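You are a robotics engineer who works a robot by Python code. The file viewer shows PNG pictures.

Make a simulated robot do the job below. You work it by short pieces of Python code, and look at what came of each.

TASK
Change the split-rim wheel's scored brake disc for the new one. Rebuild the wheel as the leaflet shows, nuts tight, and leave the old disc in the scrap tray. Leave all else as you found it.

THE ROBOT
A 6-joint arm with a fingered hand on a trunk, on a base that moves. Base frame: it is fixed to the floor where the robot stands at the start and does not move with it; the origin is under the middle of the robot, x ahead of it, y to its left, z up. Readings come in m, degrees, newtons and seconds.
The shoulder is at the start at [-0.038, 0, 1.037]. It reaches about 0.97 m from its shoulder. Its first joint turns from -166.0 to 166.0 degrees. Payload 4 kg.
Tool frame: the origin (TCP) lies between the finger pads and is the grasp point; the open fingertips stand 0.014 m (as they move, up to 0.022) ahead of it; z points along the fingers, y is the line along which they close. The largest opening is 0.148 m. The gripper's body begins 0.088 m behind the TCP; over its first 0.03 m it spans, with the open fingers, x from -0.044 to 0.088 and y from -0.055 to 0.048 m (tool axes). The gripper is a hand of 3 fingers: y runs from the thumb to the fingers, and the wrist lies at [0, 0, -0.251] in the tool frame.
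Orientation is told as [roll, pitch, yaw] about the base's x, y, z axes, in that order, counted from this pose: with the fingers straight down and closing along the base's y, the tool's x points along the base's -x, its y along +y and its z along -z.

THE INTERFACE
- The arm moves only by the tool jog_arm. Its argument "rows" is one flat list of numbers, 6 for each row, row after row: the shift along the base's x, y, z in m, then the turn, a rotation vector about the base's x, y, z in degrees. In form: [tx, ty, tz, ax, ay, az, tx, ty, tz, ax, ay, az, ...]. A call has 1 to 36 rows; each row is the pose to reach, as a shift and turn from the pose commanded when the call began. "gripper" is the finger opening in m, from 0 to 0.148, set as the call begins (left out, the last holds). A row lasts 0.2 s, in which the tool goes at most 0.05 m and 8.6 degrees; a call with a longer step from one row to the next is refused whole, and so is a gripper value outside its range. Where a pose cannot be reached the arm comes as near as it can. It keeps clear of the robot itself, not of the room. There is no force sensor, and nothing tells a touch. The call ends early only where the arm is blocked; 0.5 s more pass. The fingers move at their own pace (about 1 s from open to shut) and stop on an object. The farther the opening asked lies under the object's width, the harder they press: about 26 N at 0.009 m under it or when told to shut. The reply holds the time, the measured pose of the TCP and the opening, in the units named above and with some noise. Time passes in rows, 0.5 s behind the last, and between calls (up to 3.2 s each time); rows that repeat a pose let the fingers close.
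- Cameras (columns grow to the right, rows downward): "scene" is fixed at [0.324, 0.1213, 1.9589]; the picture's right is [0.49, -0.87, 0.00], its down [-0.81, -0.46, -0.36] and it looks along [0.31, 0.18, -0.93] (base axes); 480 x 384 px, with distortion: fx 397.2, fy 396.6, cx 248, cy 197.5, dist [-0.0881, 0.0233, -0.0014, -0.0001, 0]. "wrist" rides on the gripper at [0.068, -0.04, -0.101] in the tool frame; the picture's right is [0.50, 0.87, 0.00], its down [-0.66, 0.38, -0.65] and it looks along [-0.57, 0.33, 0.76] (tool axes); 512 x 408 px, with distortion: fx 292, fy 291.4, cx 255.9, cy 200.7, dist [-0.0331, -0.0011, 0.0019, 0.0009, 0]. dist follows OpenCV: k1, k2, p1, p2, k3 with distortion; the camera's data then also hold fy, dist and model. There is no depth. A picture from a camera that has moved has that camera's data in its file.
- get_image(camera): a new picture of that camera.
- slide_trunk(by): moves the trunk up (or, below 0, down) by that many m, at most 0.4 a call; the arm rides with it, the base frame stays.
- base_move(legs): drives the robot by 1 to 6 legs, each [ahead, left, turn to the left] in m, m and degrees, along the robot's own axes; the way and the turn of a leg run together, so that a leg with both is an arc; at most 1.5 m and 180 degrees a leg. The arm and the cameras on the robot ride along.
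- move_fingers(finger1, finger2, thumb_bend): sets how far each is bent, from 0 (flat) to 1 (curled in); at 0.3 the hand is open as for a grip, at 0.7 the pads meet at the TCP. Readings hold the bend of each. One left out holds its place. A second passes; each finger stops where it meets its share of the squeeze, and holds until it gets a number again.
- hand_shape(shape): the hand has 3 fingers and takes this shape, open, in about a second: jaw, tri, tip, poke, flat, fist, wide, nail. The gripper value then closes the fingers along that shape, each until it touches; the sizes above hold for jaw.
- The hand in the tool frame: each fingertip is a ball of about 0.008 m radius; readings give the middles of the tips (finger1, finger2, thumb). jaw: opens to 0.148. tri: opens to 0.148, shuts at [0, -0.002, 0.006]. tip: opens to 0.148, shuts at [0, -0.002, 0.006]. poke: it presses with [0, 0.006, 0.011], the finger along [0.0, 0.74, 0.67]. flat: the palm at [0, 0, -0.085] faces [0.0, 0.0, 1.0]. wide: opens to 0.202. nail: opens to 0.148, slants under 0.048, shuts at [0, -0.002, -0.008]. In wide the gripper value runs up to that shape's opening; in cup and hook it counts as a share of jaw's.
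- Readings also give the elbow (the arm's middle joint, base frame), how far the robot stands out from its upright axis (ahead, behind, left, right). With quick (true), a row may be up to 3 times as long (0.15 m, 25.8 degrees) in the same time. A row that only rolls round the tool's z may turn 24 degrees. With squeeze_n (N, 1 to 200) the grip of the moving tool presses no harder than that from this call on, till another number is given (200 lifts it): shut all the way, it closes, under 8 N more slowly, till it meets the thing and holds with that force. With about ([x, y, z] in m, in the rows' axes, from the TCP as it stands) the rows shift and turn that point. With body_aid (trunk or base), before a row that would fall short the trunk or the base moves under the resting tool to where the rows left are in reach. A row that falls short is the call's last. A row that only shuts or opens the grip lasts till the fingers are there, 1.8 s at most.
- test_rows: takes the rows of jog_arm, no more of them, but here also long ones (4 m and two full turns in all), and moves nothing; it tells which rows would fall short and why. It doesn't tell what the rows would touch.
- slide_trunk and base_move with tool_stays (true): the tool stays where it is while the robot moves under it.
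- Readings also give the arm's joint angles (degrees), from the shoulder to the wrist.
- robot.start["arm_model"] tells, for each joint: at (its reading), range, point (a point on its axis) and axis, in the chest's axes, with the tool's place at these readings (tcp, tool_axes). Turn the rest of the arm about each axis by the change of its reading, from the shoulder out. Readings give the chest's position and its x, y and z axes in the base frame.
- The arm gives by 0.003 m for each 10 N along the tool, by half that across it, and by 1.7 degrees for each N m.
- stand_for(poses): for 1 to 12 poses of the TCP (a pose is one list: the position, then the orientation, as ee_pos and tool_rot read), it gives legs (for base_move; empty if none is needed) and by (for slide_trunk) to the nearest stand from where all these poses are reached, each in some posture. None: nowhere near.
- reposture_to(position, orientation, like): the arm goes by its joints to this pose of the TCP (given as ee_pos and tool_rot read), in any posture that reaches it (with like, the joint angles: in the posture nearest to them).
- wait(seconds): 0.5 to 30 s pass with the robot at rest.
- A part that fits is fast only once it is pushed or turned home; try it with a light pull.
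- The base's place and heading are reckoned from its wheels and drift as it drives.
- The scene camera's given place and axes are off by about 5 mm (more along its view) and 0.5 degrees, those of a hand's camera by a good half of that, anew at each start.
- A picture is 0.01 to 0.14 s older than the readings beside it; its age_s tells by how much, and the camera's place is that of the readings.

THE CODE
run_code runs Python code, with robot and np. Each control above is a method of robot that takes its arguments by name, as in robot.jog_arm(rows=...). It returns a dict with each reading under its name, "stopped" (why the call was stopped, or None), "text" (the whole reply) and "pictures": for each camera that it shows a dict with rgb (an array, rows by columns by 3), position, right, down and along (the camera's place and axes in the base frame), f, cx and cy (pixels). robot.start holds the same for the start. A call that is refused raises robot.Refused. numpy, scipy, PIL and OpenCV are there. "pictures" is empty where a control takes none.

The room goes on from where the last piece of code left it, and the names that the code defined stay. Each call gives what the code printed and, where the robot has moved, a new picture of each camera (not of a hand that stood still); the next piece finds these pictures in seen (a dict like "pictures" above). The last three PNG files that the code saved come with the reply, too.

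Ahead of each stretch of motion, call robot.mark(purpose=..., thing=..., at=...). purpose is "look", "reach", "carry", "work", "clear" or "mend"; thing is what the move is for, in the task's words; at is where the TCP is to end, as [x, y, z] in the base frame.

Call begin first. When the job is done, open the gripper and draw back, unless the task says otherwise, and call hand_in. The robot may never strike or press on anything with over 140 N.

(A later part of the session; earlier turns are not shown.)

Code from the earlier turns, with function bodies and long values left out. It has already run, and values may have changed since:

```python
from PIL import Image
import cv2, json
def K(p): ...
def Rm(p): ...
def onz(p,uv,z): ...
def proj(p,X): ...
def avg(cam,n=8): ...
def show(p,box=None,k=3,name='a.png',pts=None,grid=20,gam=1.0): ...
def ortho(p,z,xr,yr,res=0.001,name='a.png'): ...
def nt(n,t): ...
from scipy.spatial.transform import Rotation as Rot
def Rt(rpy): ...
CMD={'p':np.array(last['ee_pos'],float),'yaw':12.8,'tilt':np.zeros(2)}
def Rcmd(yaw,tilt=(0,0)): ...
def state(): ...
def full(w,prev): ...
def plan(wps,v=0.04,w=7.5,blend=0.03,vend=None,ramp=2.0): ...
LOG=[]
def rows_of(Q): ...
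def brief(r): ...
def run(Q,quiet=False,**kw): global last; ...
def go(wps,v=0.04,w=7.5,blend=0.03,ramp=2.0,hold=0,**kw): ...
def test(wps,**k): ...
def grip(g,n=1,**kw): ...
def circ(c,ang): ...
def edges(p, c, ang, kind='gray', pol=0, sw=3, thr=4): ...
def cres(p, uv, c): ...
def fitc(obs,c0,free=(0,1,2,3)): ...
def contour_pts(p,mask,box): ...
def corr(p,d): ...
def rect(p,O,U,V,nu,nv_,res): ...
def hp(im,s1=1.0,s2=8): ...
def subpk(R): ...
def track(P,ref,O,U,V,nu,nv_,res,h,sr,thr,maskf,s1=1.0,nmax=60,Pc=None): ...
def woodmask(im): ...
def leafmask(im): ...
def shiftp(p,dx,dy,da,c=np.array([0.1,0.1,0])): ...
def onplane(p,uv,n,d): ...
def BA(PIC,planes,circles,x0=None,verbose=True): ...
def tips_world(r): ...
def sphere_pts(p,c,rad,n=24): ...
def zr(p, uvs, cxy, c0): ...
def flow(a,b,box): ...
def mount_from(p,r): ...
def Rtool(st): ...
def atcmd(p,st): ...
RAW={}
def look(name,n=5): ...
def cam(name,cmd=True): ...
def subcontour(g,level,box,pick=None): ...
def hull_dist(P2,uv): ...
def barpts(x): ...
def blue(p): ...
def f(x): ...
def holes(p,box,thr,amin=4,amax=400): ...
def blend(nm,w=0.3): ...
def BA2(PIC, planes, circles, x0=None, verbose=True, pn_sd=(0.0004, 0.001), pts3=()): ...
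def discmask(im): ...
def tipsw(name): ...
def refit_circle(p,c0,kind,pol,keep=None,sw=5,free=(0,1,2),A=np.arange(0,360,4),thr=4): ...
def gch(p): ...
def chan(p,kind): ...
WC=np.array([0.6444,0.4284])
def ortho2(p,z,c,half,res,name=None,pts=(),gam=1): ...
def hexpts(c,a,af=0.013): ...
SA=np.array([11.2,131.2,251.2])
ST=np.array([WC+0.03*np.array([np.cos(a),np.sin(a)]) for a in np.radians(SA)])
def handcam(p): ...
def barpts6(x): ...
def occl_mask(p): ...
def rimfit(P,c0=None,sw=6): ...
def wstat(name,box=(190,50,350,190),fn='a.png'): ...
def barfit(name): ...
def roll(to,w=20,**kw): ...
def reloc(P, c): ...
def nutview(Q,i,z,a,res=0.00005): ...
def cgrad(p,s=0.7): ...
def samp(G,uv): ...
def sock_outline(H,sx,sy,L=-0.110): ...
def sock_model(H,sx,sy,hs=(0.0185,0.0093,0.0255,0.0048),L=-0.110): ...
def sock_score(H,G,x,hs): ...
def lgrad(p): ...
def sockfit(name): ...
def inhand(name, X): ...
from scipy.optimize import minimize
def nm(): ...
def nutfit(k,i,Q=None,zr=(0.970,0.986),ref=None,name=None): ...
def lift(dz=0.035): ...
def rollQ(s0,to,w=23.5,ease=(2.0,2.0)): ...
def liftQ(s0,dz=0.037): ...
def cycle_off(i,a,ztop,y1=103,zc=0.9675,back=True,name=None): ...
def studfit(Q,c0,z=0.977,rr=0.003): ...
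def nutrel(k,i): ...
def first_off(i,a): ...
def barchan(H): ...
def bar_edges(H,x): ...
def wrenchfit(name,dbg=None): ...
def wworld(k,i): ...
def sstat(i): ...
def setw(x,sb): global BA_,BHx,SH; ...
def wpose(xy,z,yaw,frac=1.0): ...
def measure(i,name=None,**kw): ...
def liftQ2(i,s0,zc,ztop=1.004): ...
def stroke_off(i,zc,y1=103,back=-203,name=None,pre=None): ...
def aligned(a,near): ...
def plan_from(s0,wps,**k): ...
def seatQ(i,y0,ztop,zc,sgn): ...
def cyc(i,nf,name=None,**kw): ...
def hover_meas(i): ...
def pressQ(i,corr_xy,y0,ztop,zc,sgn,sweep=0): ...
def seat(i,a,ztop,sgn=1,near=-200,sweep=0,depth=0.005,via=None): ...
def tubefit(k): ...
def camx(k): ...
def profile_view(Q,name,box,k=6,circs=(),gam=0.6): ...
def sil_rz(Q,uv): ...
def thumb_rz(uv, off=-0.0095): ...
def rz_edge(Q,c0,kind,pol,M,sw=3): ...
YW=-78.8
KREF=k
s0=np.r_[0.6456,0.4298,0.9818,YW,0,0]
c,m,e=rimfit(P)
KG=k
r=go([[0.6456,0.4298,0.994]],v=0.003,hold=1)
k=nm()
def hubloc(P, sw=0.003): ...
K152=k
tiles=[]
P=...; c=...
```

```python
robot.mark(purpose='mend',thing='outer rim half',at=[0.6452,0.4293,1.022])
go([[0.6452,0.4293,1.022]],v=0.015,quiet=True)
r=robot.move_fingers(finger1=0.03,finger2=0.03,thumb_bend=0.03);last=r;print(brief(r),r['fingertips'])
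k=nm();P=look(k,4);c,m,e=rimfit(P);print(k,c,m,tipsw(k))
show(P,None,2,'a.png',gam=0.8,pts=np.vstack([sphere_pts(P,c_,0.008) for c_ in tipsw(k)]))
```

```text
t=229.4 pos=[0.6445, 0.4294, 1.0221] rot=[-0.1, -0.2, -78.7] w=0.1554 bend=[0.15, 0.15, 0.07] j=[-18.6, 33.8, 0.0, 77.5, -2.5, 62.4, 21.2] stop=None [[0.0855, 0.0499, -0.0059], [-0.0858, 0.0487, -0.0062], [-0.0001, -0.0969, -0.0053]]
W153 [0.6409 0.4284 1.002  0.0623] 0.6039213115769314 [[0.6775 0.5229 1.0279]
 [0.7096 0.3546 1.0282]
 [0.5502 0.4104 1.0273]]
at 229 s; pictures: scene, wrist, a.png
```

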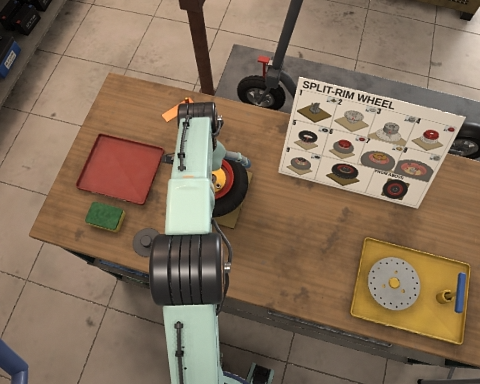

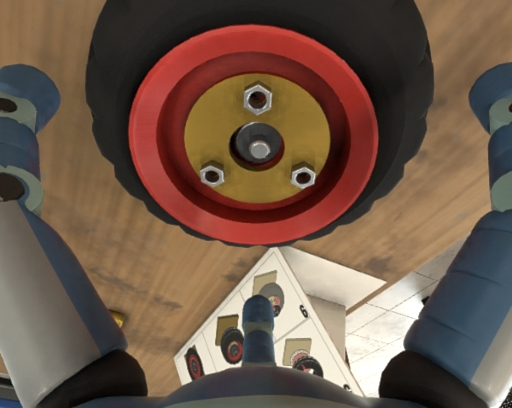

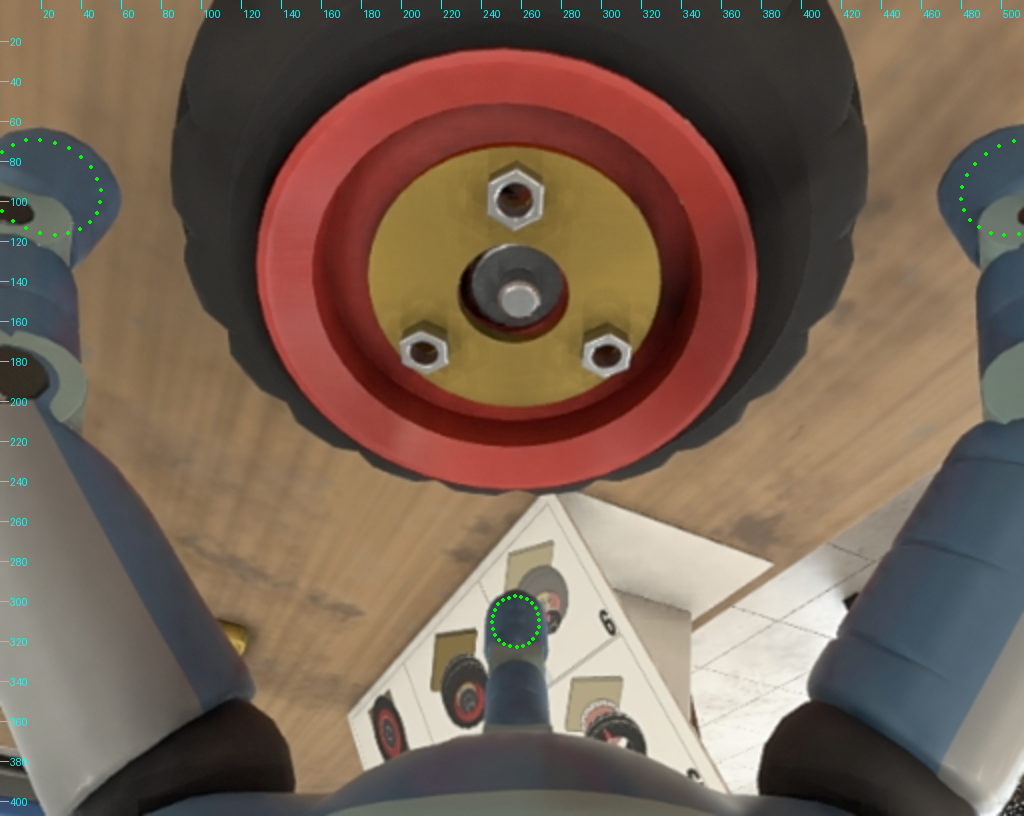

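```python
for st,r_ in LOG[-3:]: print(st[:3],r_['text'],'\n')
print(last['text'])
k=nm();P=look(k,5);K154=k
from scipy.optimize import least_squares
def circ3(x,r_,dz,ang):
    a=np.radians(ang);X=np.c_[r_*np.cos(a),r_*np.sin(a),np.full(len(a),dz)]
    return Rot.from_rotvec([x[3],x[4],0]).apply(X)+x[:3]
def cres3(P,uv,x,r_,dz):
    C=proj(P,circ3(x,r_,dz,np.arange(0,361,1.0)));d=uv[:,None]-C[None,:-1];j=np.argmin((d**2).sum(2),1);t=C[j+1]-C[j];t/=np.linalg.norm(t,axis=1,keepdims=True);dd=uv-C[j]
    return dd[:,0]*t[:,1]-dd[:,1]*t[:,0]
c,m,e=rimfit(P,[0.641,0.428,1.002,0.0623])
s_=least_squares(lambda x:cres3(P,e,x,0.0623,0),np.r_[c[:3],0,0],x_scale=[.001]*3+[.02]*2,loss='soft_l1',f_scale=.3);print(s_.x[:3],np.degrees(s_.x[3:]),np.median(abs(s_.fun)))
show(P,(120,15,390,255),5,'a.png',gam=0.8,pts=np.vstack([proj(P,np.c_[ST+[0.0008,0.001],[0.977]*3]),proj(P,[[*(WC+[0.0008,0.001]),0.9862]])]))
S3=avg('scene',6);show(S3,(170,135,270,235),9,'b.png')
```

```text
[0.6456 0.4298 0.9818] time_s: 224.6
ee_pos: [0.6467, 0.4289, 0.9823]
tool_rot: [0.3, -0.2, -78.8]
gripper_width: 0.0711
shape: jaw
bend: [0.52, 0.52, 0.5]
fingertips: [[0.0369, 0.0206, 0.0048], [-0.0356, 0.021, 0.0047], [0.0, -0.0445, 0.0052]]
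joint angles: [-18.4, 36.4, 0.0, 79.6, -2.7, 57.3, 21.4]
elbow: [0.378, 0.2642, 1.3886]
joints allow a turn about the tool's z of: [150.0, -190.0]
trunk travel left (down, up): [-0.287, 0.03]
robot x, y, heading: [0.1558, 0.1325, 12.8]
stands out: [0.599, 0.268, 0.391, 0.26]
chest position: [0.1046, 0.1185, 1.1422]
chest axes: [[0.9682, 0.2207, -0.1179], [-0.2222, 0.975, 0.0001], [0.1149, 0.0261, 0.993]] 

[0.6456 0.4298 0.994 ] time_s: 227.1
ee_pos: [0.6456, 0.4286, 0.9965]
tool_rot: [0.2, -0.1, -78.8]
gripper_width: 0.1039
shape: jaw
bend: [0.43, 0.42, 0.41]
fingertips: [[0.0507, 0.0291, 0.0064], [-0.051, 0.03, 0.0059], [0.0, -0.0584, 0.0054]]
joint angles: [-18.5, 35.5, 0.0, 79.0, -2.6, 59.0, 21.3]
elbow: [0.3755, 0.2601, 1.3928]
joints allow a turn about the tool's z of: [150.0, -190.0]
trunk travel left (down, up): [-0.287, 0.03]
robot x, y, heading: [0.1559, 0.1325, 12.8]
stands out: [0.599, 0.268, 0.391, 0.26]
chest position: [0.1046, 0.1185, 1.1422]
chest axes: [[0.9682, 0.2207, -0.1178], [-0.2222, 0.975, 0.0001], [0.1149, 0.0261, 0.993]] 

[0.6452 0.4293 1.022 ] time_s: 228.2
ee_pos: [0.6455, 0.4295, 1.0214]
tool_rot: [0.0, -0.2, -78.7]
gripper_width: 0.0981
shape: jaw
bend: [0.43, 0.42, 0.44]
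fingertips: [[0.0507, 0.0291, 0.0064], [-0.0506, 0.0287, 0.0057], [0.0, -0.0584, 0.0054]]
joint angles: [-18.6, 33.9, 0.0, 77.3, -2.5, 62.5, 21.2]
elbow: [0.3712, 0.2588, 1.3991]
joints allow a turn about the tool's z of: [150.0, -190.0]
trunk travel left (down, up): [-0.287, 0.03]
robot x, y, heading: [0.1558, 0.1325, 12.8]
stands out: [0.599, 0.268, 0.391, 0.26]
chest position: [0.1048, 0.1187, 1.1422]
chest axes: [[0.9682, 0.2207, -0.1182], [-0.2222, 0.975, 0.0], [0.1152, 0.0263, 0.993]] 

time_s: 229.4
ee_pos: [0.6445, 0.4294, 1.0221]
tool_rot: [-0.1, -0.2, -78.7]
gripper_width: 0.1554
shape: fingers
bend: [0.15, 0.15, 0.07]
fingertips: [[0.0855, 0.0499, -0.0059], [-0.0858, 0.0487, -0.0062], [-0.0001, -0.0969, -0.0053]]
joint angles: [-18.6, 33.8, 0.0, 77.5, -2.5, 62.4, 21.2]
elbow: [0.3702, 0.2563, 1.3976]
trunk travel left (down, up): [-0.287, 0.03]
robot x, y, heading: [0.1558, 0.1325, 12.8]
stands out: [0.609, 0.268, 0.391, 0.26]
chest position: [0.1048, 0.1186, 1.1422]
chest axes: [[0.9682, 0.2207, -0.1181], [-0.2222, 0.975, 0.0], [0.1152, 0.0263, 0.993]]
[0.6407 0.4281 1.0016] [ 0.3589 -2.2562] 0.08505678103678634
at 229 s; pictures: a.png, b.png
```

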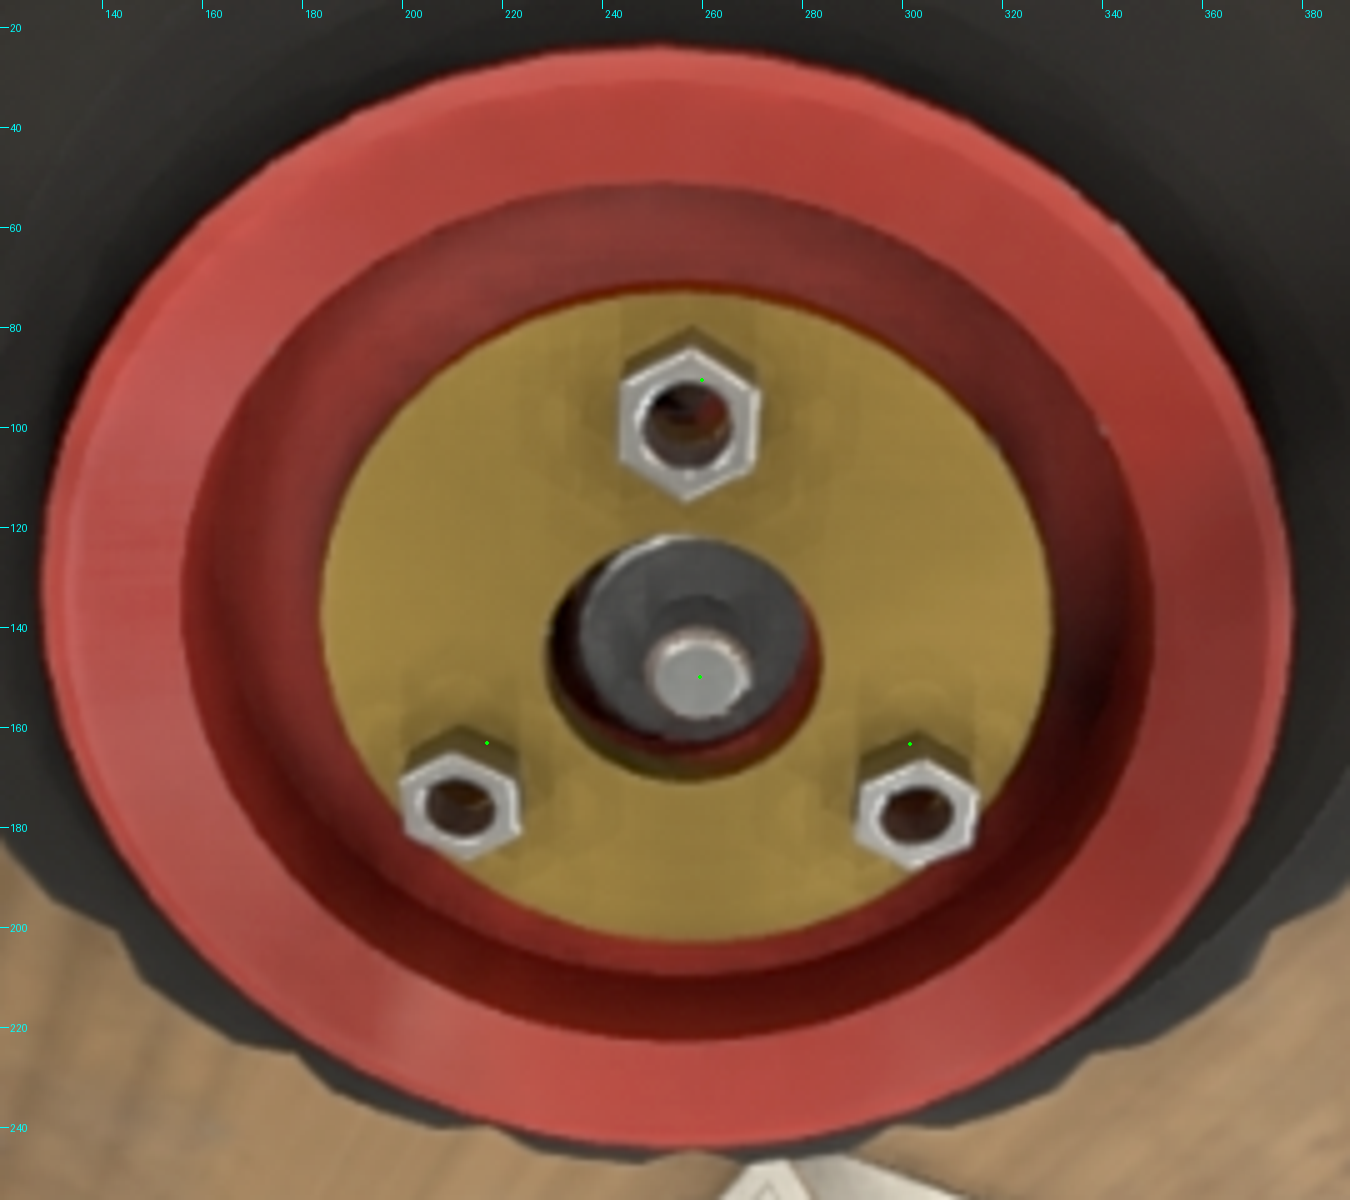

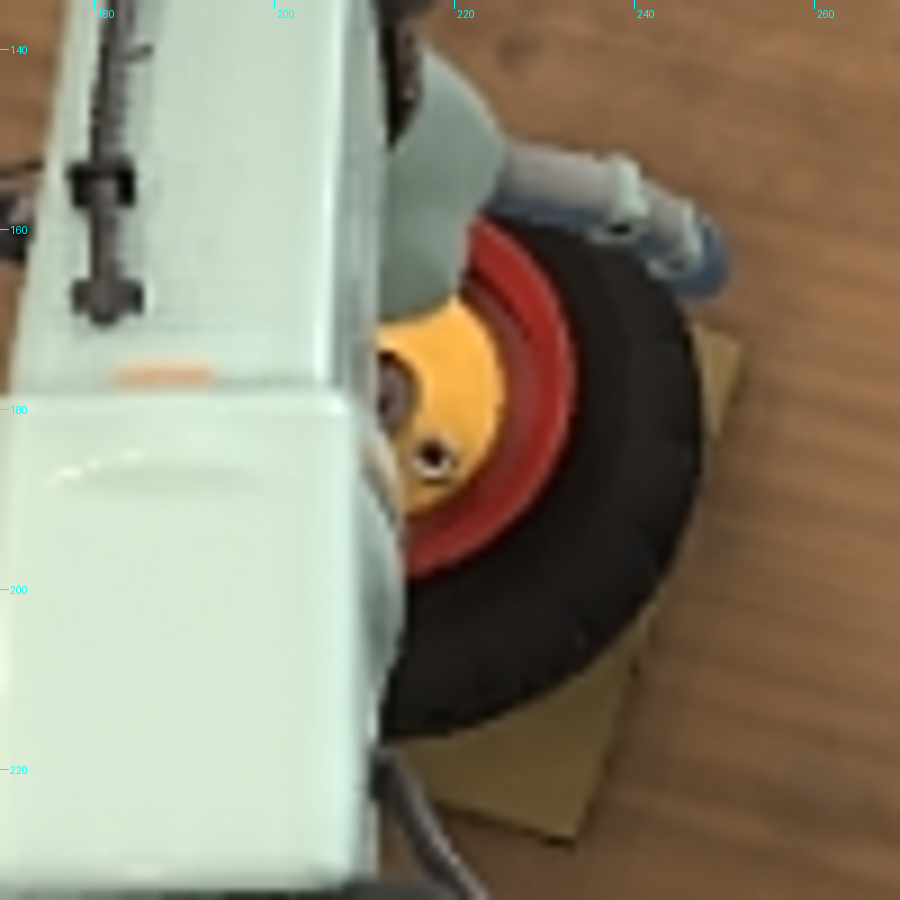

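```python
def frame_cam(P,x,yaw=0):
    # express the camera in the frame of a part with centre x[:3] and lean x[3:5]
    R=(Rot.from_rotvec([x[3],x[4],0])*Rot.from_euler('z',yaw,degrees=True)).as_matrix();q=dict(P)
    q['position']=R.T@(P['position']-x[:3]);q['right'],q['down'],q['along']=(R.T@Rm(P)).T;return q
def rim6(P,c0):
    c,m,e=rimfit(P,c0);x=np.r_[c[:3],0,0]
    M=occl_mask(P)
    for it in range(2):
        s_=least_squares(lambda x:cres3(P,e,x,0.0623,0),x,x_scale=[.001]*3+[.02]*2,loss='soft_l1',f_scale=.3);x=s_.x
        F=frame_cam(P,x);e=edges(F,[0,0,0,0.0623],np.arange(0,360,3),'red',-1,2,8);e=e[~M[e[:,1].round().astype(int),e[:,0].round().astype(int)]]
    return x,np.median(abs(s_.fun))
def stack_state(P,c0,name=None,zn=-0.0101):
    x,m=rim6(P,c0);F=frame_cam(P,x);M=occl_mask(P);keep=lambda e:~M[e[:,1].round().astype(int),e[:,0].round().astype(int)]
    g=refit_circle(F,[0,0,-0.0161,0.0402],'g',-1,keep,sw=8,thr=3)
    print('rim',x[:3],np.round(np.degrees(x[3:]),1),round(m,2),'ring in rim (mm)',np.round(g[0][:3]*1000,1),round(g[1],2))
    im=cv2.GaussianBlur(P['rgb'].astype(np.float32),(0,0),0.6)[...,2];gx=cv2.Sobel(im,cv2.CV_32F,1,0,ksize=3)/8;gy=cv2.Sobel(im,cv2.CV_32F,0,1,ksize=3)/8
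    out=[]
    for a0 in SA:
        c_=g[0][:2]+0.03*np.array([np.cos(np.radians(a0)),np.sin(np.radians(a0))])
        def sc(dx,dy,a):
            h=hexpts(c_+[dx/1000,dy/1000],a,0.0127);t=np.linspace(0.12,0.88,5)[:,None]
            X=np.vstack([h[j]*(1-t)+h[(j+1)%6]*t for j in range(6)]);n=np.repeat([[np.cos(np.radians(a+30+60*j)),np.sin(np.radians(a+30+60*j))] for j in range(6)],5,0)
            uv=proj(F,np.c_[X,np.full(30,zn)]);d=proj(F,np.c_[X-n*0.0005,np.full(30,zn)])-uv;d/=np.linalg.norm(d,axis=1,keepdims=True)
            return (samp(gx,uv)*d[:,0]+samp(gy,uv)*d[:,1]).mean()
        b=max((sc(dx,dy,a),dx,dy,a) for dx in np.arange(-4,4.1,0.5) for dy in np.arange(-4,4.1,0.5) for a in(0,10,20,30,40,50))
        fr=minimize(lambda v:-sc(*v),b[1:],method='Nelder-Mead',options=dict(initial_simplex=np.array(b[1:])+np.vstack([np.zeros(3),np.diag([.3,.3,3])])))
        out.append(np.r_[c_+fr.x[:2]/1000,fr.x[2]%60]);print(' nut: off nominal ring hole',np.round(fr.x[:2],1),'corner',round(fr.x[2]%60,1),'score',round(-fr.fun,1))
    if name: ortho2(F,zn,[0,0],0.05,0.0001,name,np.vstack([hexpts(o[:2],o[2],0.0127) for o in out]),gam=0.7)
    return x,F,g[0],np.array(out)
x,F,g,nuts=stack_state(cam(K154),[0.641,0.428,1.002,0.0623],'a.png')
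Image.fromarray(np.hstack([ortho2(F,-0.0161,n_[:2],0.01,0.00005,gam=0.45) for n_ in nuts])).save('b.png')
```

```text
rim [0.6407 0.4281 1.0016] [ 0.3 -2.3] 0.1 ring in rim (mm) [  1.8   0.7 -16.2] 0.09
 nut: off nominal ring hole [1.  0.6] corner 9.7 score 38.6
 nut: off nominal ring hole [0.7 0.3] corner 8.5 score 30.8
 nut: off nominal ring hole [0.7 0.3] corner 8.8 score 30.7
at 229 s; pictures: a.png, b.png
```

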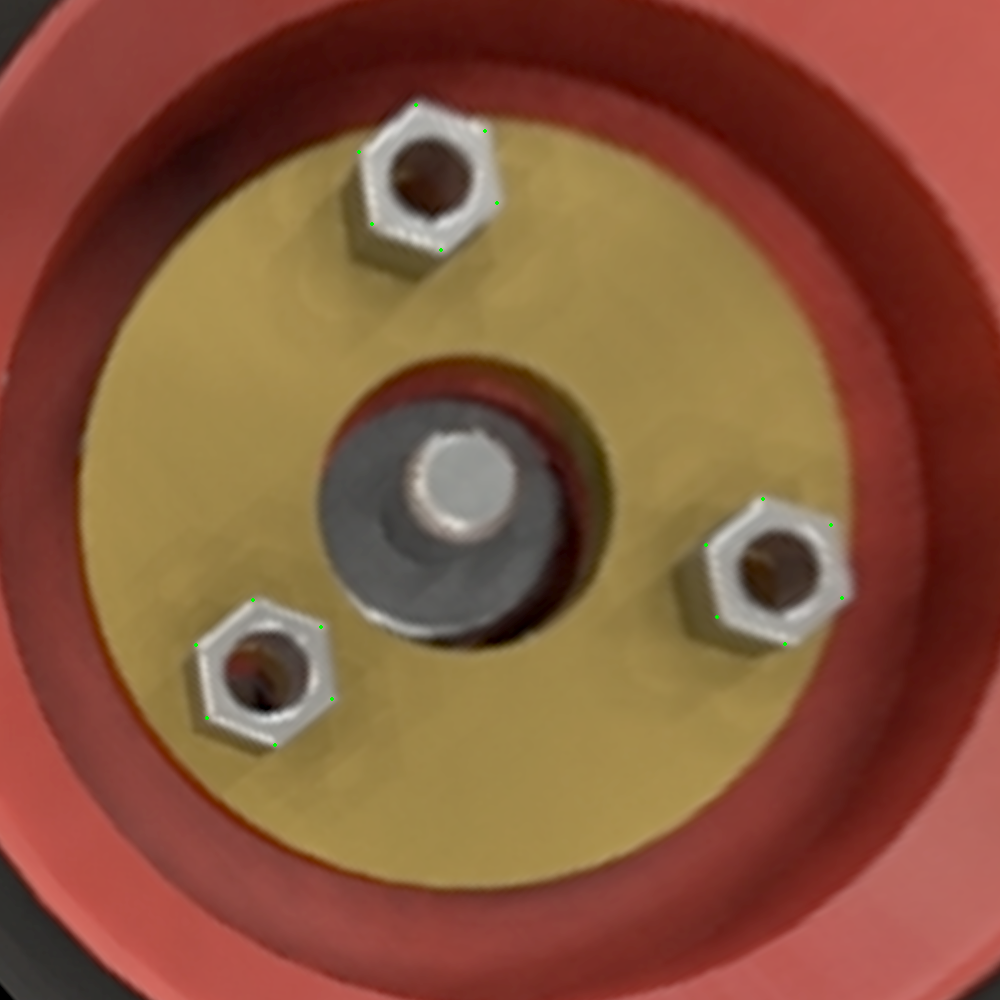

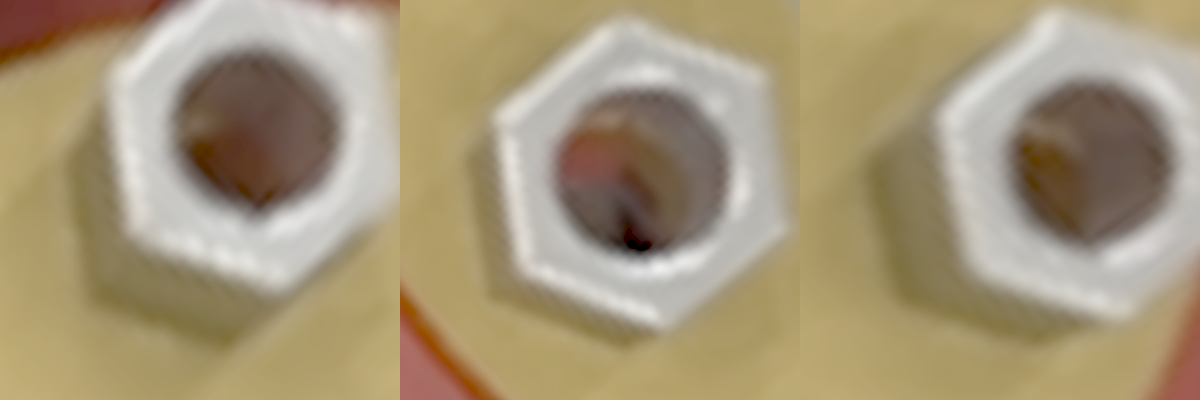

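```python
tl=np.degrees(x[3:5]);Rl=Rot.from_rotvec([x[3],x[4],0])
g0=x[:3]+Rl.apply([0,0,0.0042])
robot.mark(purpose='reach',thing='outer rim half',at=list(g0))
s1=np.r_[g0,YW,tl];s0=state()
Q=[s0,s0+(s1-s0)*[.5,.5,.15,1,.5,.5],s0+(s1-s0)*[1,1,.5,1,1,1],s0+(s1-s0)*[1,1,.85,1,1,1],s1,s1]
r=run(Q,gripper=0.146);print(r['fingertips'])
k=nm();P=look(k,4);x2,m=rim6(P,[*x[:3],0.0623]);print(k,x2,m);T=tipsw(k);print(Rot.from_rotvec([x2[3],x2[4],0]).inv().apply(T-x2[:3]))
show(P,None,2,'a.png',gam=0.8)
```

```text
t=230.7 pos=[0.6408, 0.4257, 1.0049] rot=[2.1, -0.2, -78.8] w=0.1467 bend=[0.3, 0.31, 0.3] j=[-18.9, 32.9, 0.0, 82.2, -3.7, 56.6, 22.4] stop=None  err(mm)= [ 0.2 -2.4 -0.9]
[[0.0707, 0.0401, 0.0066], [-0.0705, 0.0397, 0.0057], [-0.0004, -0.0816, 0.0052]]
W155 [ 0.6405  0.4288  1.0014  0.007  -0.0402] 0.13199192194184353
[[ 0.0259  0.0765 -0.0022]
 [ 0.0529 -0.0621 -0.0012]
 [-0.0797 -0.0169 -0.0007]]
at 231 s; pictures: scene, wrist, a.png
```

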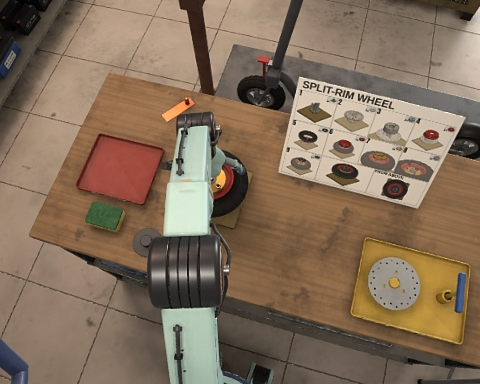

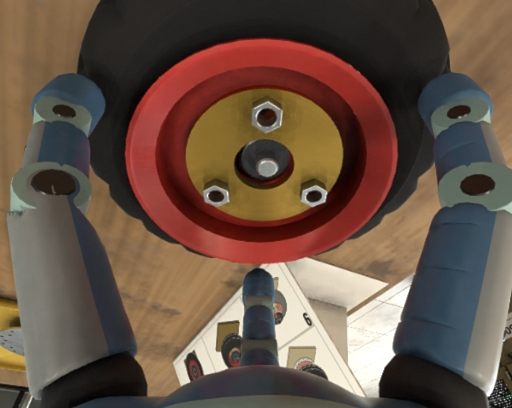

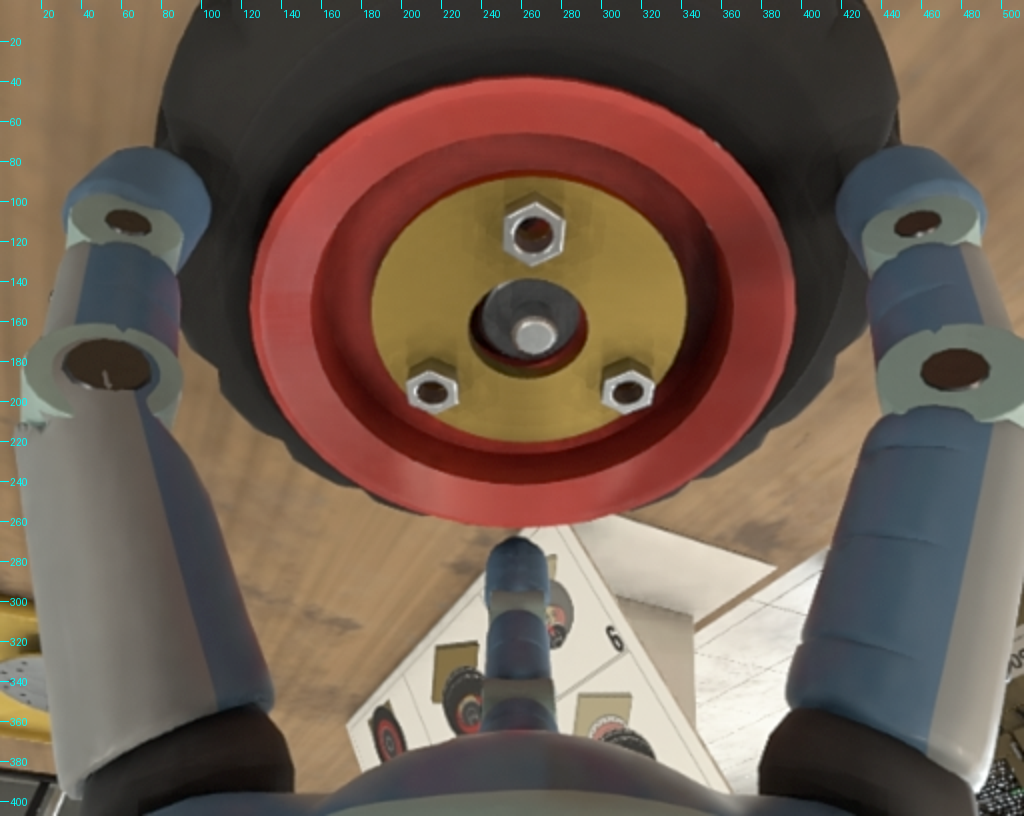

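```python
s1=state()+[0,0.0007,-0.001,0,0,0]
r=run([s1,s1,s1],gripper=0.110,squeeze_n=20);print(r['fingertips'])
robot.mark(purpose='carry',thing='outer rim half',at=[*nt(0.55,0.265),0.907])
s2=s1.copy();s2[2]+=0.03;s2[4:]=0
r=go([s2],v=0.008,hold=1);print(r['fingertips'])
k=nm();P=look(k,4);x,F,g,nuts=stack_state(P,[*s2[:2],s2[2]-0.003,0.0623],'a.png');print(x[:3]-s2[:3])
```

```text
t=231.8 pos=[0.6416, 0.4286, 1.0056] rot=[2.1, -0.2, -78.8] w=0.1216 bend=[0.38, 0.39, 0.36] j=[-19.0, 33.0, 0.0, 82.1, -3.7, 56.6, 22.5] stop=None  err(mm)= [ 1.  -0.2  0.8]
[[0.0576, 0.0322, 0.0061], [-0.0585, 0.0318, 0.0061], [0.0, -0.0681, 0.0075]]
t=233.3 pos=[0.6402, 0.428, 1.0351] rot=[-0.1, -0.4, -78.8] w=0.1190 bend=[0.39, 0.39, 0.37] j=[-18.8, 32.5, 0.0, 77.6, -2.8, 63.8, 21.6] stop=None  err(mm)= [-0.4 -0.8  0.3]
[[0.0572, 0.032, 0.0057], [-0.0585, 0.0318, 0.0061], [0.0, -0.0681, 0.0075]]
rim [0.6394 0.4283 1.0319] [ 0.3 -1.4] 0.11 ring in rim (mm) [  1.8   0.7 -15.9] 0.1
 nut: off nominal ring hole [1.4 0.3] corner 8.5 score 40.3
 nut: off nominal ring hole [1.  0.4] corner 8.4 score 29.2
 nut: off nominal ring hole [ 0.7 -0. ] corner 10.0 score 31.7
[-0.0011 -0.0005 -0.003 ]
at 233 s; pictures: scene, wrist, a.png
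```

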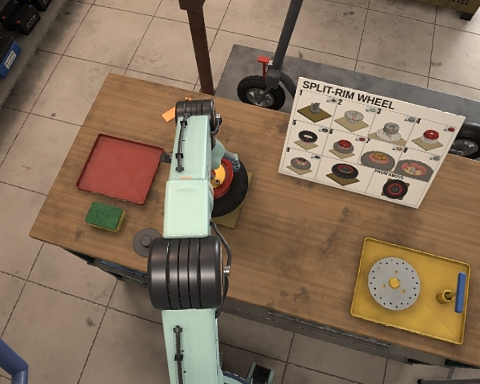

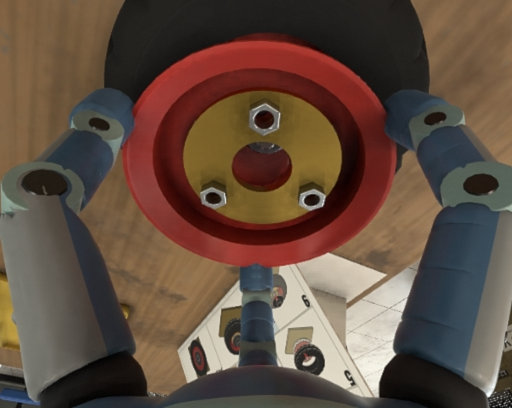

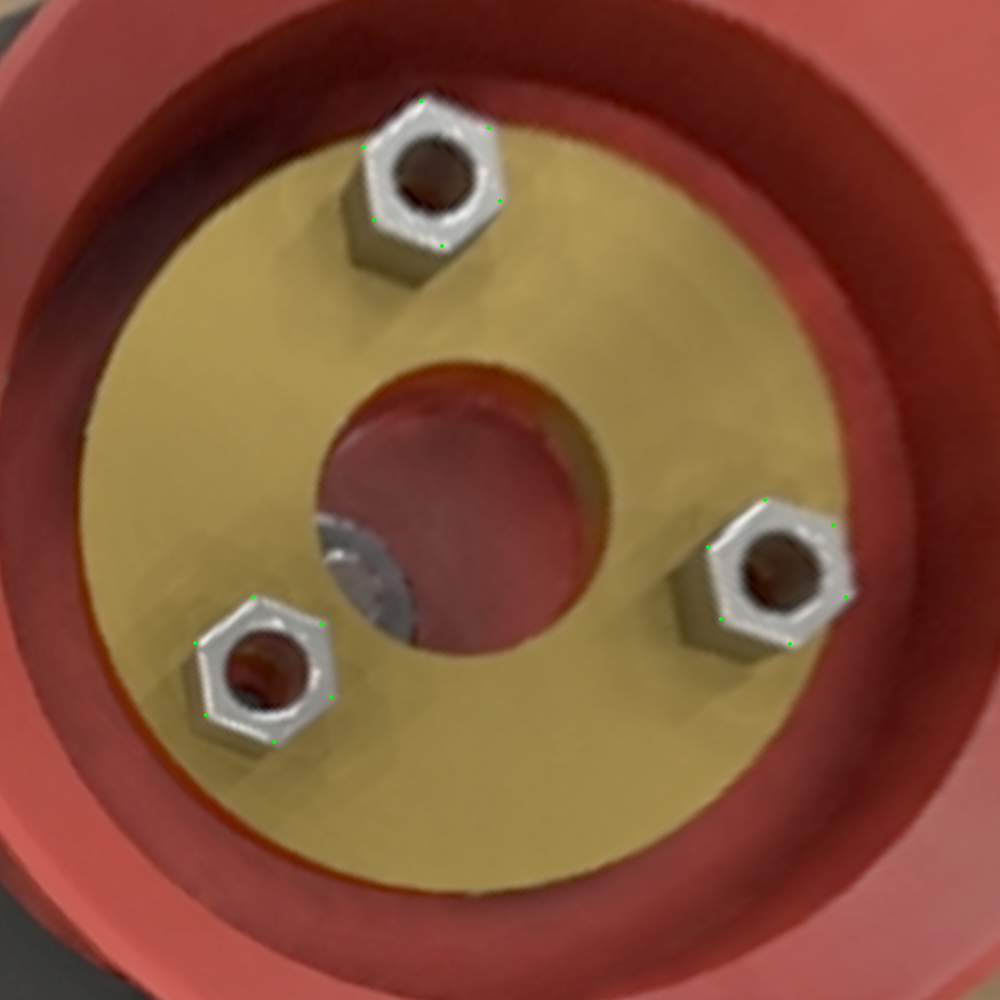

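```python
R1XY=np.array(nt(0.545,0.262));print(R1XY)
go([[R1XY[0]+0.004,R1XY[1],1.035,YW,-0.3,1.3],[*R1XY,0.925,YW,-0.3,1.3]],v=0.035,blend=0.022,ramp=3,quiet=True)
r=go([[*R1XY,0.9055,YW,-0.3,1.3]],v=0.005,hold=1)
k=nm();P=look(k,4);x,F,g,nuts=stack_state(P,[*R1XY,0.904,0.0623]);print(x[:3]-CMD['p'])
```

```text
[0.47   0.3803]
t=237.0 pos=[0.4691, 0.379, 0.9058] rot=[-1.5, -0.3, -78.9] w=0.1190 bend=[0.39, 0.39, 0.37] j=[-24.4, 24.8, 0.0, 119.8, -4.7, 30.7, 29.9] stop=None  err(mm)= [-0.9 -1.3  0.3]
rim [0.4682 0.38   0.9027] [ 0.2 -0.2] 0.1 ring in rim (mm) [  1.7   0.7 -15.9] 0.09
 nut: off nominal ring hole [1.5 0.4] corner 9.1 score 38.4
 nut: off nominal ring hole [0.9 0.3] corner 8.0 score 27.7
 nut: off nominal ring hole [ 0.8 -0.2] corner 11.7 score 32.1
[-0.0018 -0.0003 -0.0028]
at 237 s; pictures: scene, wrist
```

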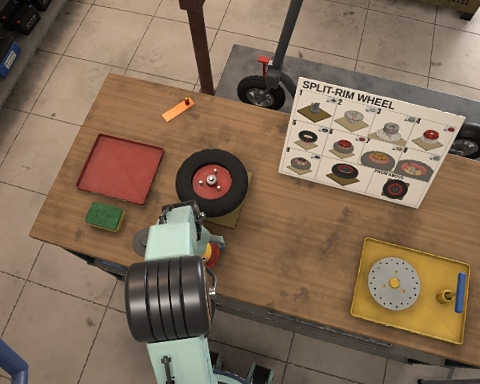

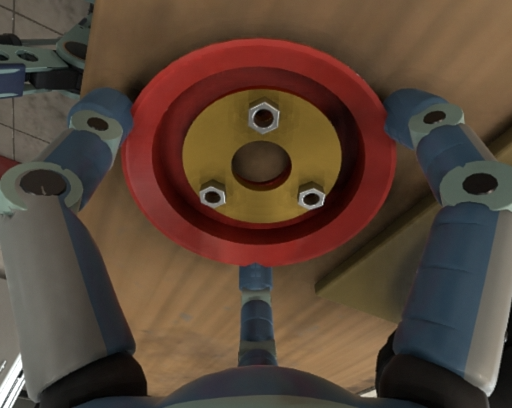

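```python
k0=k
r=go([[*R1XY,0.9025]],v=0.0015,ramp=0,hold=1)
k=nm();P=look(k,4)
X=onz(cam(k0),[(316,292)],0.888);print('expected',proj(cam(k),X)-proj(cam(k0),X),'seen',flow(RAW[k0],RAW[k],(305,275,345,312)),'rim',flow(RAW[k0],RAW[k],(215,30,300,100)),flow(RAW[k0],RAW[k],(195,175,330,215)))
```

```text
t=238.1 pos=[0.4694, 0.3793, 0.9054] rot=[-1.5, -0.2, -78.9] w=0.1182 bend=[0.39, 0.39, 0.37] j=[-24.3, 25.0, 0.0, 119.7, -4.5, 30.6, 29.8] stop=None  err(mm)= [-0.6 -1.   2.9]
expected [[0.5288 3.5309]] seen (np.float32(0.09), np.float32(1.95), 0.99) rim (np.float32(-0.18), np.float32(0.62), 0.98) (np.float32(0.0), np.float32(1.3), 0.99)
at 238 s; pictures: scene, wrist
```

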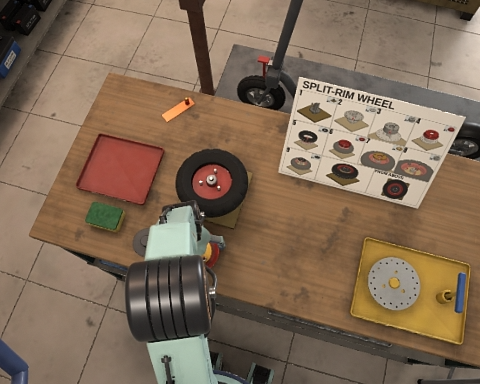

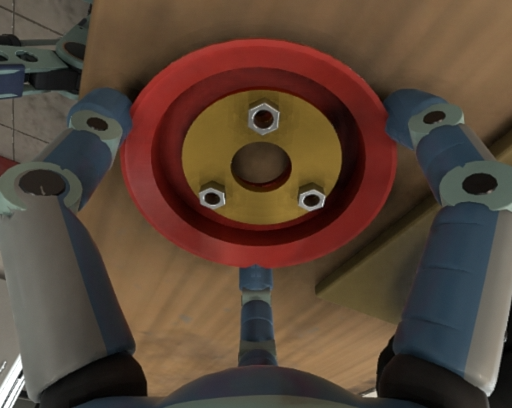

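```python
robot.mark(purpose='clear',thing='outer rim half',at=[*R1XY,1.03])
s1=state();s1[2]=0.9045
run([s1,s1],gripper=0.142,squeeze_n=200,quiet=True)
k=nm();P=look(k,4);x,F,g,nuts=stack_state(P,[*R1XY,0.9025,0.0623]);R1_T=x.copy();KR1=k
robot.mark(purpose='reach',thing='tyre',at=[*WC,0.98])
go([[R1XY[0],R1XY[1],1.03,YW,0,0],[WC[0]-0.01,WC[1],1.05,YW,0,0]],v=0.045,blend=0.03,hold=1)
k=nm();P=look(k,5);KT0=k
show(P,(90,0,430,260),4,'a.png',gam=0.55)
```

```text
rim [0.4681 0.38   0.9028] [-0.  -0.2] 0.1 ring in rim (mm) [  1.7   0.8 -15.9] 0.09
 nut: off nominal ring hole [1.4 0.4] corner 9.1 score 38.5
 nut: off nominal ring hole [0.9 0.3] corner 7.9 score 26.7
 nut: off nominal ring hole [ 0.7 -0.1] corner 12.4 score 32.5
t=241.1 pos=[0.6342, 0.4285, 1.0492] rot=[-0.2, -0.3, -78.8] w=0.1416 bend=[0.32, 0.31, 0.32] j=[-19.1, 31.0, 0.0, 77.8, -2.6, 65.1, 21.8] stop=None  err(mm)= [-0.2  0.1 -0.8]
at 241 s; pictures: scene, wrist, a.png
```

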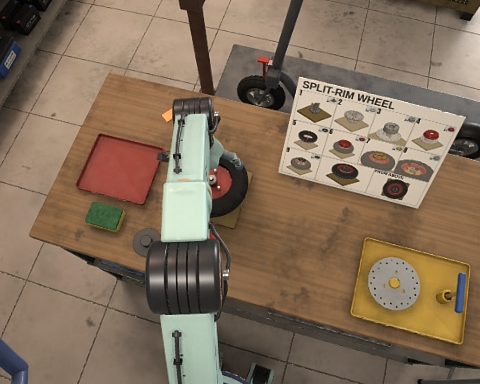

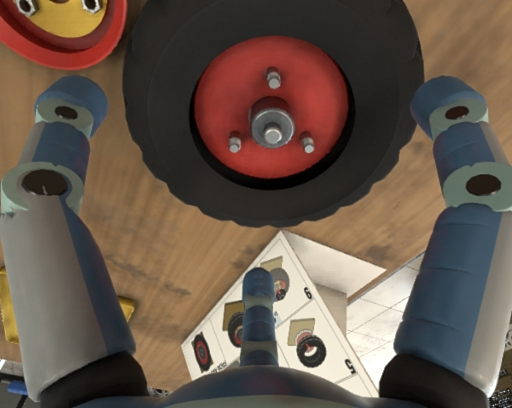

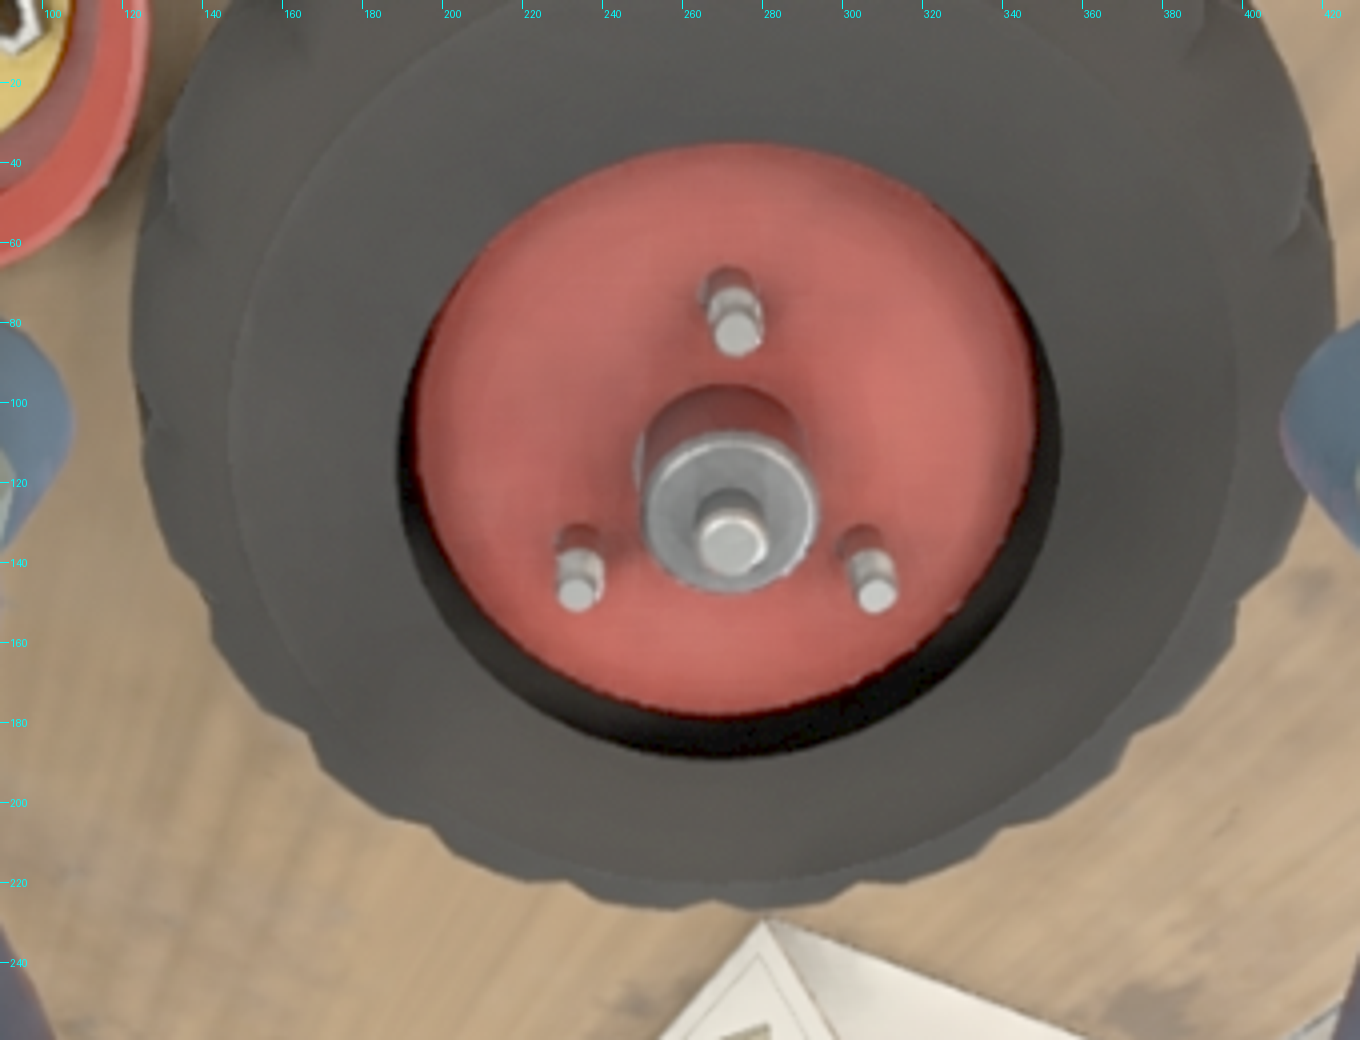

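```python
def discfit(P,c0,z,rr,rng=3.0,sgn=1):
    g=cv2.GaussianBlur(P['rgb'].astype(np.float32),(0,0),0.5)[...,2];gx=cv2.Sobel(g,cv2.CV_32F,1,0,ksize=3)/8;gy=cv2.Sobel(g,cv2.CV_32F,0,1,ksize=3)/8
    an=np.arange(0,360,15)
    def sc(x):
        c=[c0[0]+x[0]/1000,c0[1]+x[1]/1000,z,rr];uv=proj(P,circ(c,an));d=proj(P,c[:3])-uv;d/=np.linalg.norm(d,axis=1,keepdims=True)
        return -sgn*(samp(gx,uv)*d[:,0]+samp(gy,uv)*d[:,1]).mean()
    b=min((sc((a,b)),a,b) for a in np.arange(-rng,rng+.01,0.25) for b in np.arange(-rng,rng+.01,0.25))
    b=min((sc((b[1]+u,b[2]+v)),b[1]+u,b[2]+v) for u in np.arange(-.25,.26,0.05) for v in np.arange(-.25,.26,0.05))
    return np.array(c0)+np.array(b[1:])/1000
def hubfit(P,rng=3.0,c0=None):
    o=np.zeros(2) if c0 is None else c0-WC
    X=np.array([discfit(P,ST[i]+o,0.977,0.003,rng) for i in range(3)]);pg=discfit(P,WC+o,0.9862,0.005,rng);m=X.mean(0)
    print('hub: studs off',np.round((m-WC)*1000,1),'peg off',np.round((pg-WC)*1000,1),'r',np.round(np.linalg.norm(X-m,axis=1)*1000,1),'ang',np.round(np.degrees(np.arctan2(*(X-m)[:,1::-1].T))%120,1))
    return m,pg
P=cam(KT0);m,pg=hubfit(P)
A2=np.arange(0,360,3)
far=np.arange(-150,50,3)
e=edges(P,[*m,0.9615,0.053],far,'red',-1,4,8);print('inner rim top',fitc([(P,e)],[*m,0.9615,0.053],(2,3)),fitc([(P,e)],[*m,0.9615,0.053],(0,1,3)))
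e1=edges(P,[*m,0.975,0.054],far,'b',1,4,2);e2_=edges(P,[*m,0.975,0.054],np.arange(100,165,3),'red',-1,5,8)
print('bead',fitc([(P,np.r_[e1,e2_])],[*m,0.975,0.054]))
print('ridge',zr(P,[(147,110),(398,105),(270,220),(180,25),(185,185),(360,183)],m,(0.98,0.08)))
```

```text
hub: studs off [0.6 1.1] peg off [1.  1.4] r [30.5 30.3 30.5] ang [11.5 11.2 11. ]
inner rim top (array([0.645 , 0.4295, 0.9577, 0.0549]), 0.1881969956677952) (array([0.6436, 0.4303, 0.9615, 0.0537]), 0.1711743013627669)
bead (array([0.6458, 0.4283, 0.9702, 0.0565]), 0.07226908454346767)
ridge (array([0.645 , 0.4295, 0.9804, 0.0804]), 0.6714209355012692)
at 241 s; pictures: none, as the robot has not moved
```

```python
HB=(m+pg)/2;print(HB)
robot.mark(purpose='reach',thing='tyre',at=[*HB,0.976])
r=go([[*HB,1.01],[*HB,0.9765]],v=0.014,gripper=0.058,hold=1);print(r['fingertips'])
k=nm();P=look(k,4);hubfit(P);KT1=k
s1=state();r=run([s1,s1],gripper=0.086);print(r['fingertips'])
k=nm();P=look(k,4);KT2=k;hubfit(P)
show(P,(90,20,430,290),4,'a.png',gam=0.55)
```

```text
[0.6452 0.4297]
t=243.2 pos=[0.6451, 0.4292, 0.9766] rot=[-0.1, -0.3, -78.8] w=0.0538 bend=[0.59, 0.59, 0.55] j=[-18.5, 37.0, 0.0, 79.8, -2.8, 57.1, 21.6] stop=None  err(mm)= [-0.1 -0.5  0.1]
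[[0.0262, 0.015, 0.0041], [-0.0247, 0.0157, 0.0038], [0.0003, -0.0337, 0.0045]]
hub: studs off [1.5 0.4] peg off [2.1 0.8] r [30.2 30.1 30.2] ang [11.4 11.2 11.1]
t=248.6 pos=[0.6453, 0.4305, 0.9781] rot=[0.4, -0.2, -78.8] w=0.0786 bend=[0.5, 0.5, 0.48] j=[-18.6, 36.6, 0.0, 80.2, -3.0, 56.5, 21.7] stop=None  err(mm)= [0.1 0.8 1.6]
[[0.0384, 0.0215, 0.0062], [-0.0393, 0.0218, 0.006], [-0.0004, -0.0471, 0.0052]]
hub: studs off [0.2 1.1] peg off [0.8 1.4] r [29.8 29.7 30. ] ang [11.8 11.3 11.5]
at 249 s; pictures: scene, wrist, a.png
```

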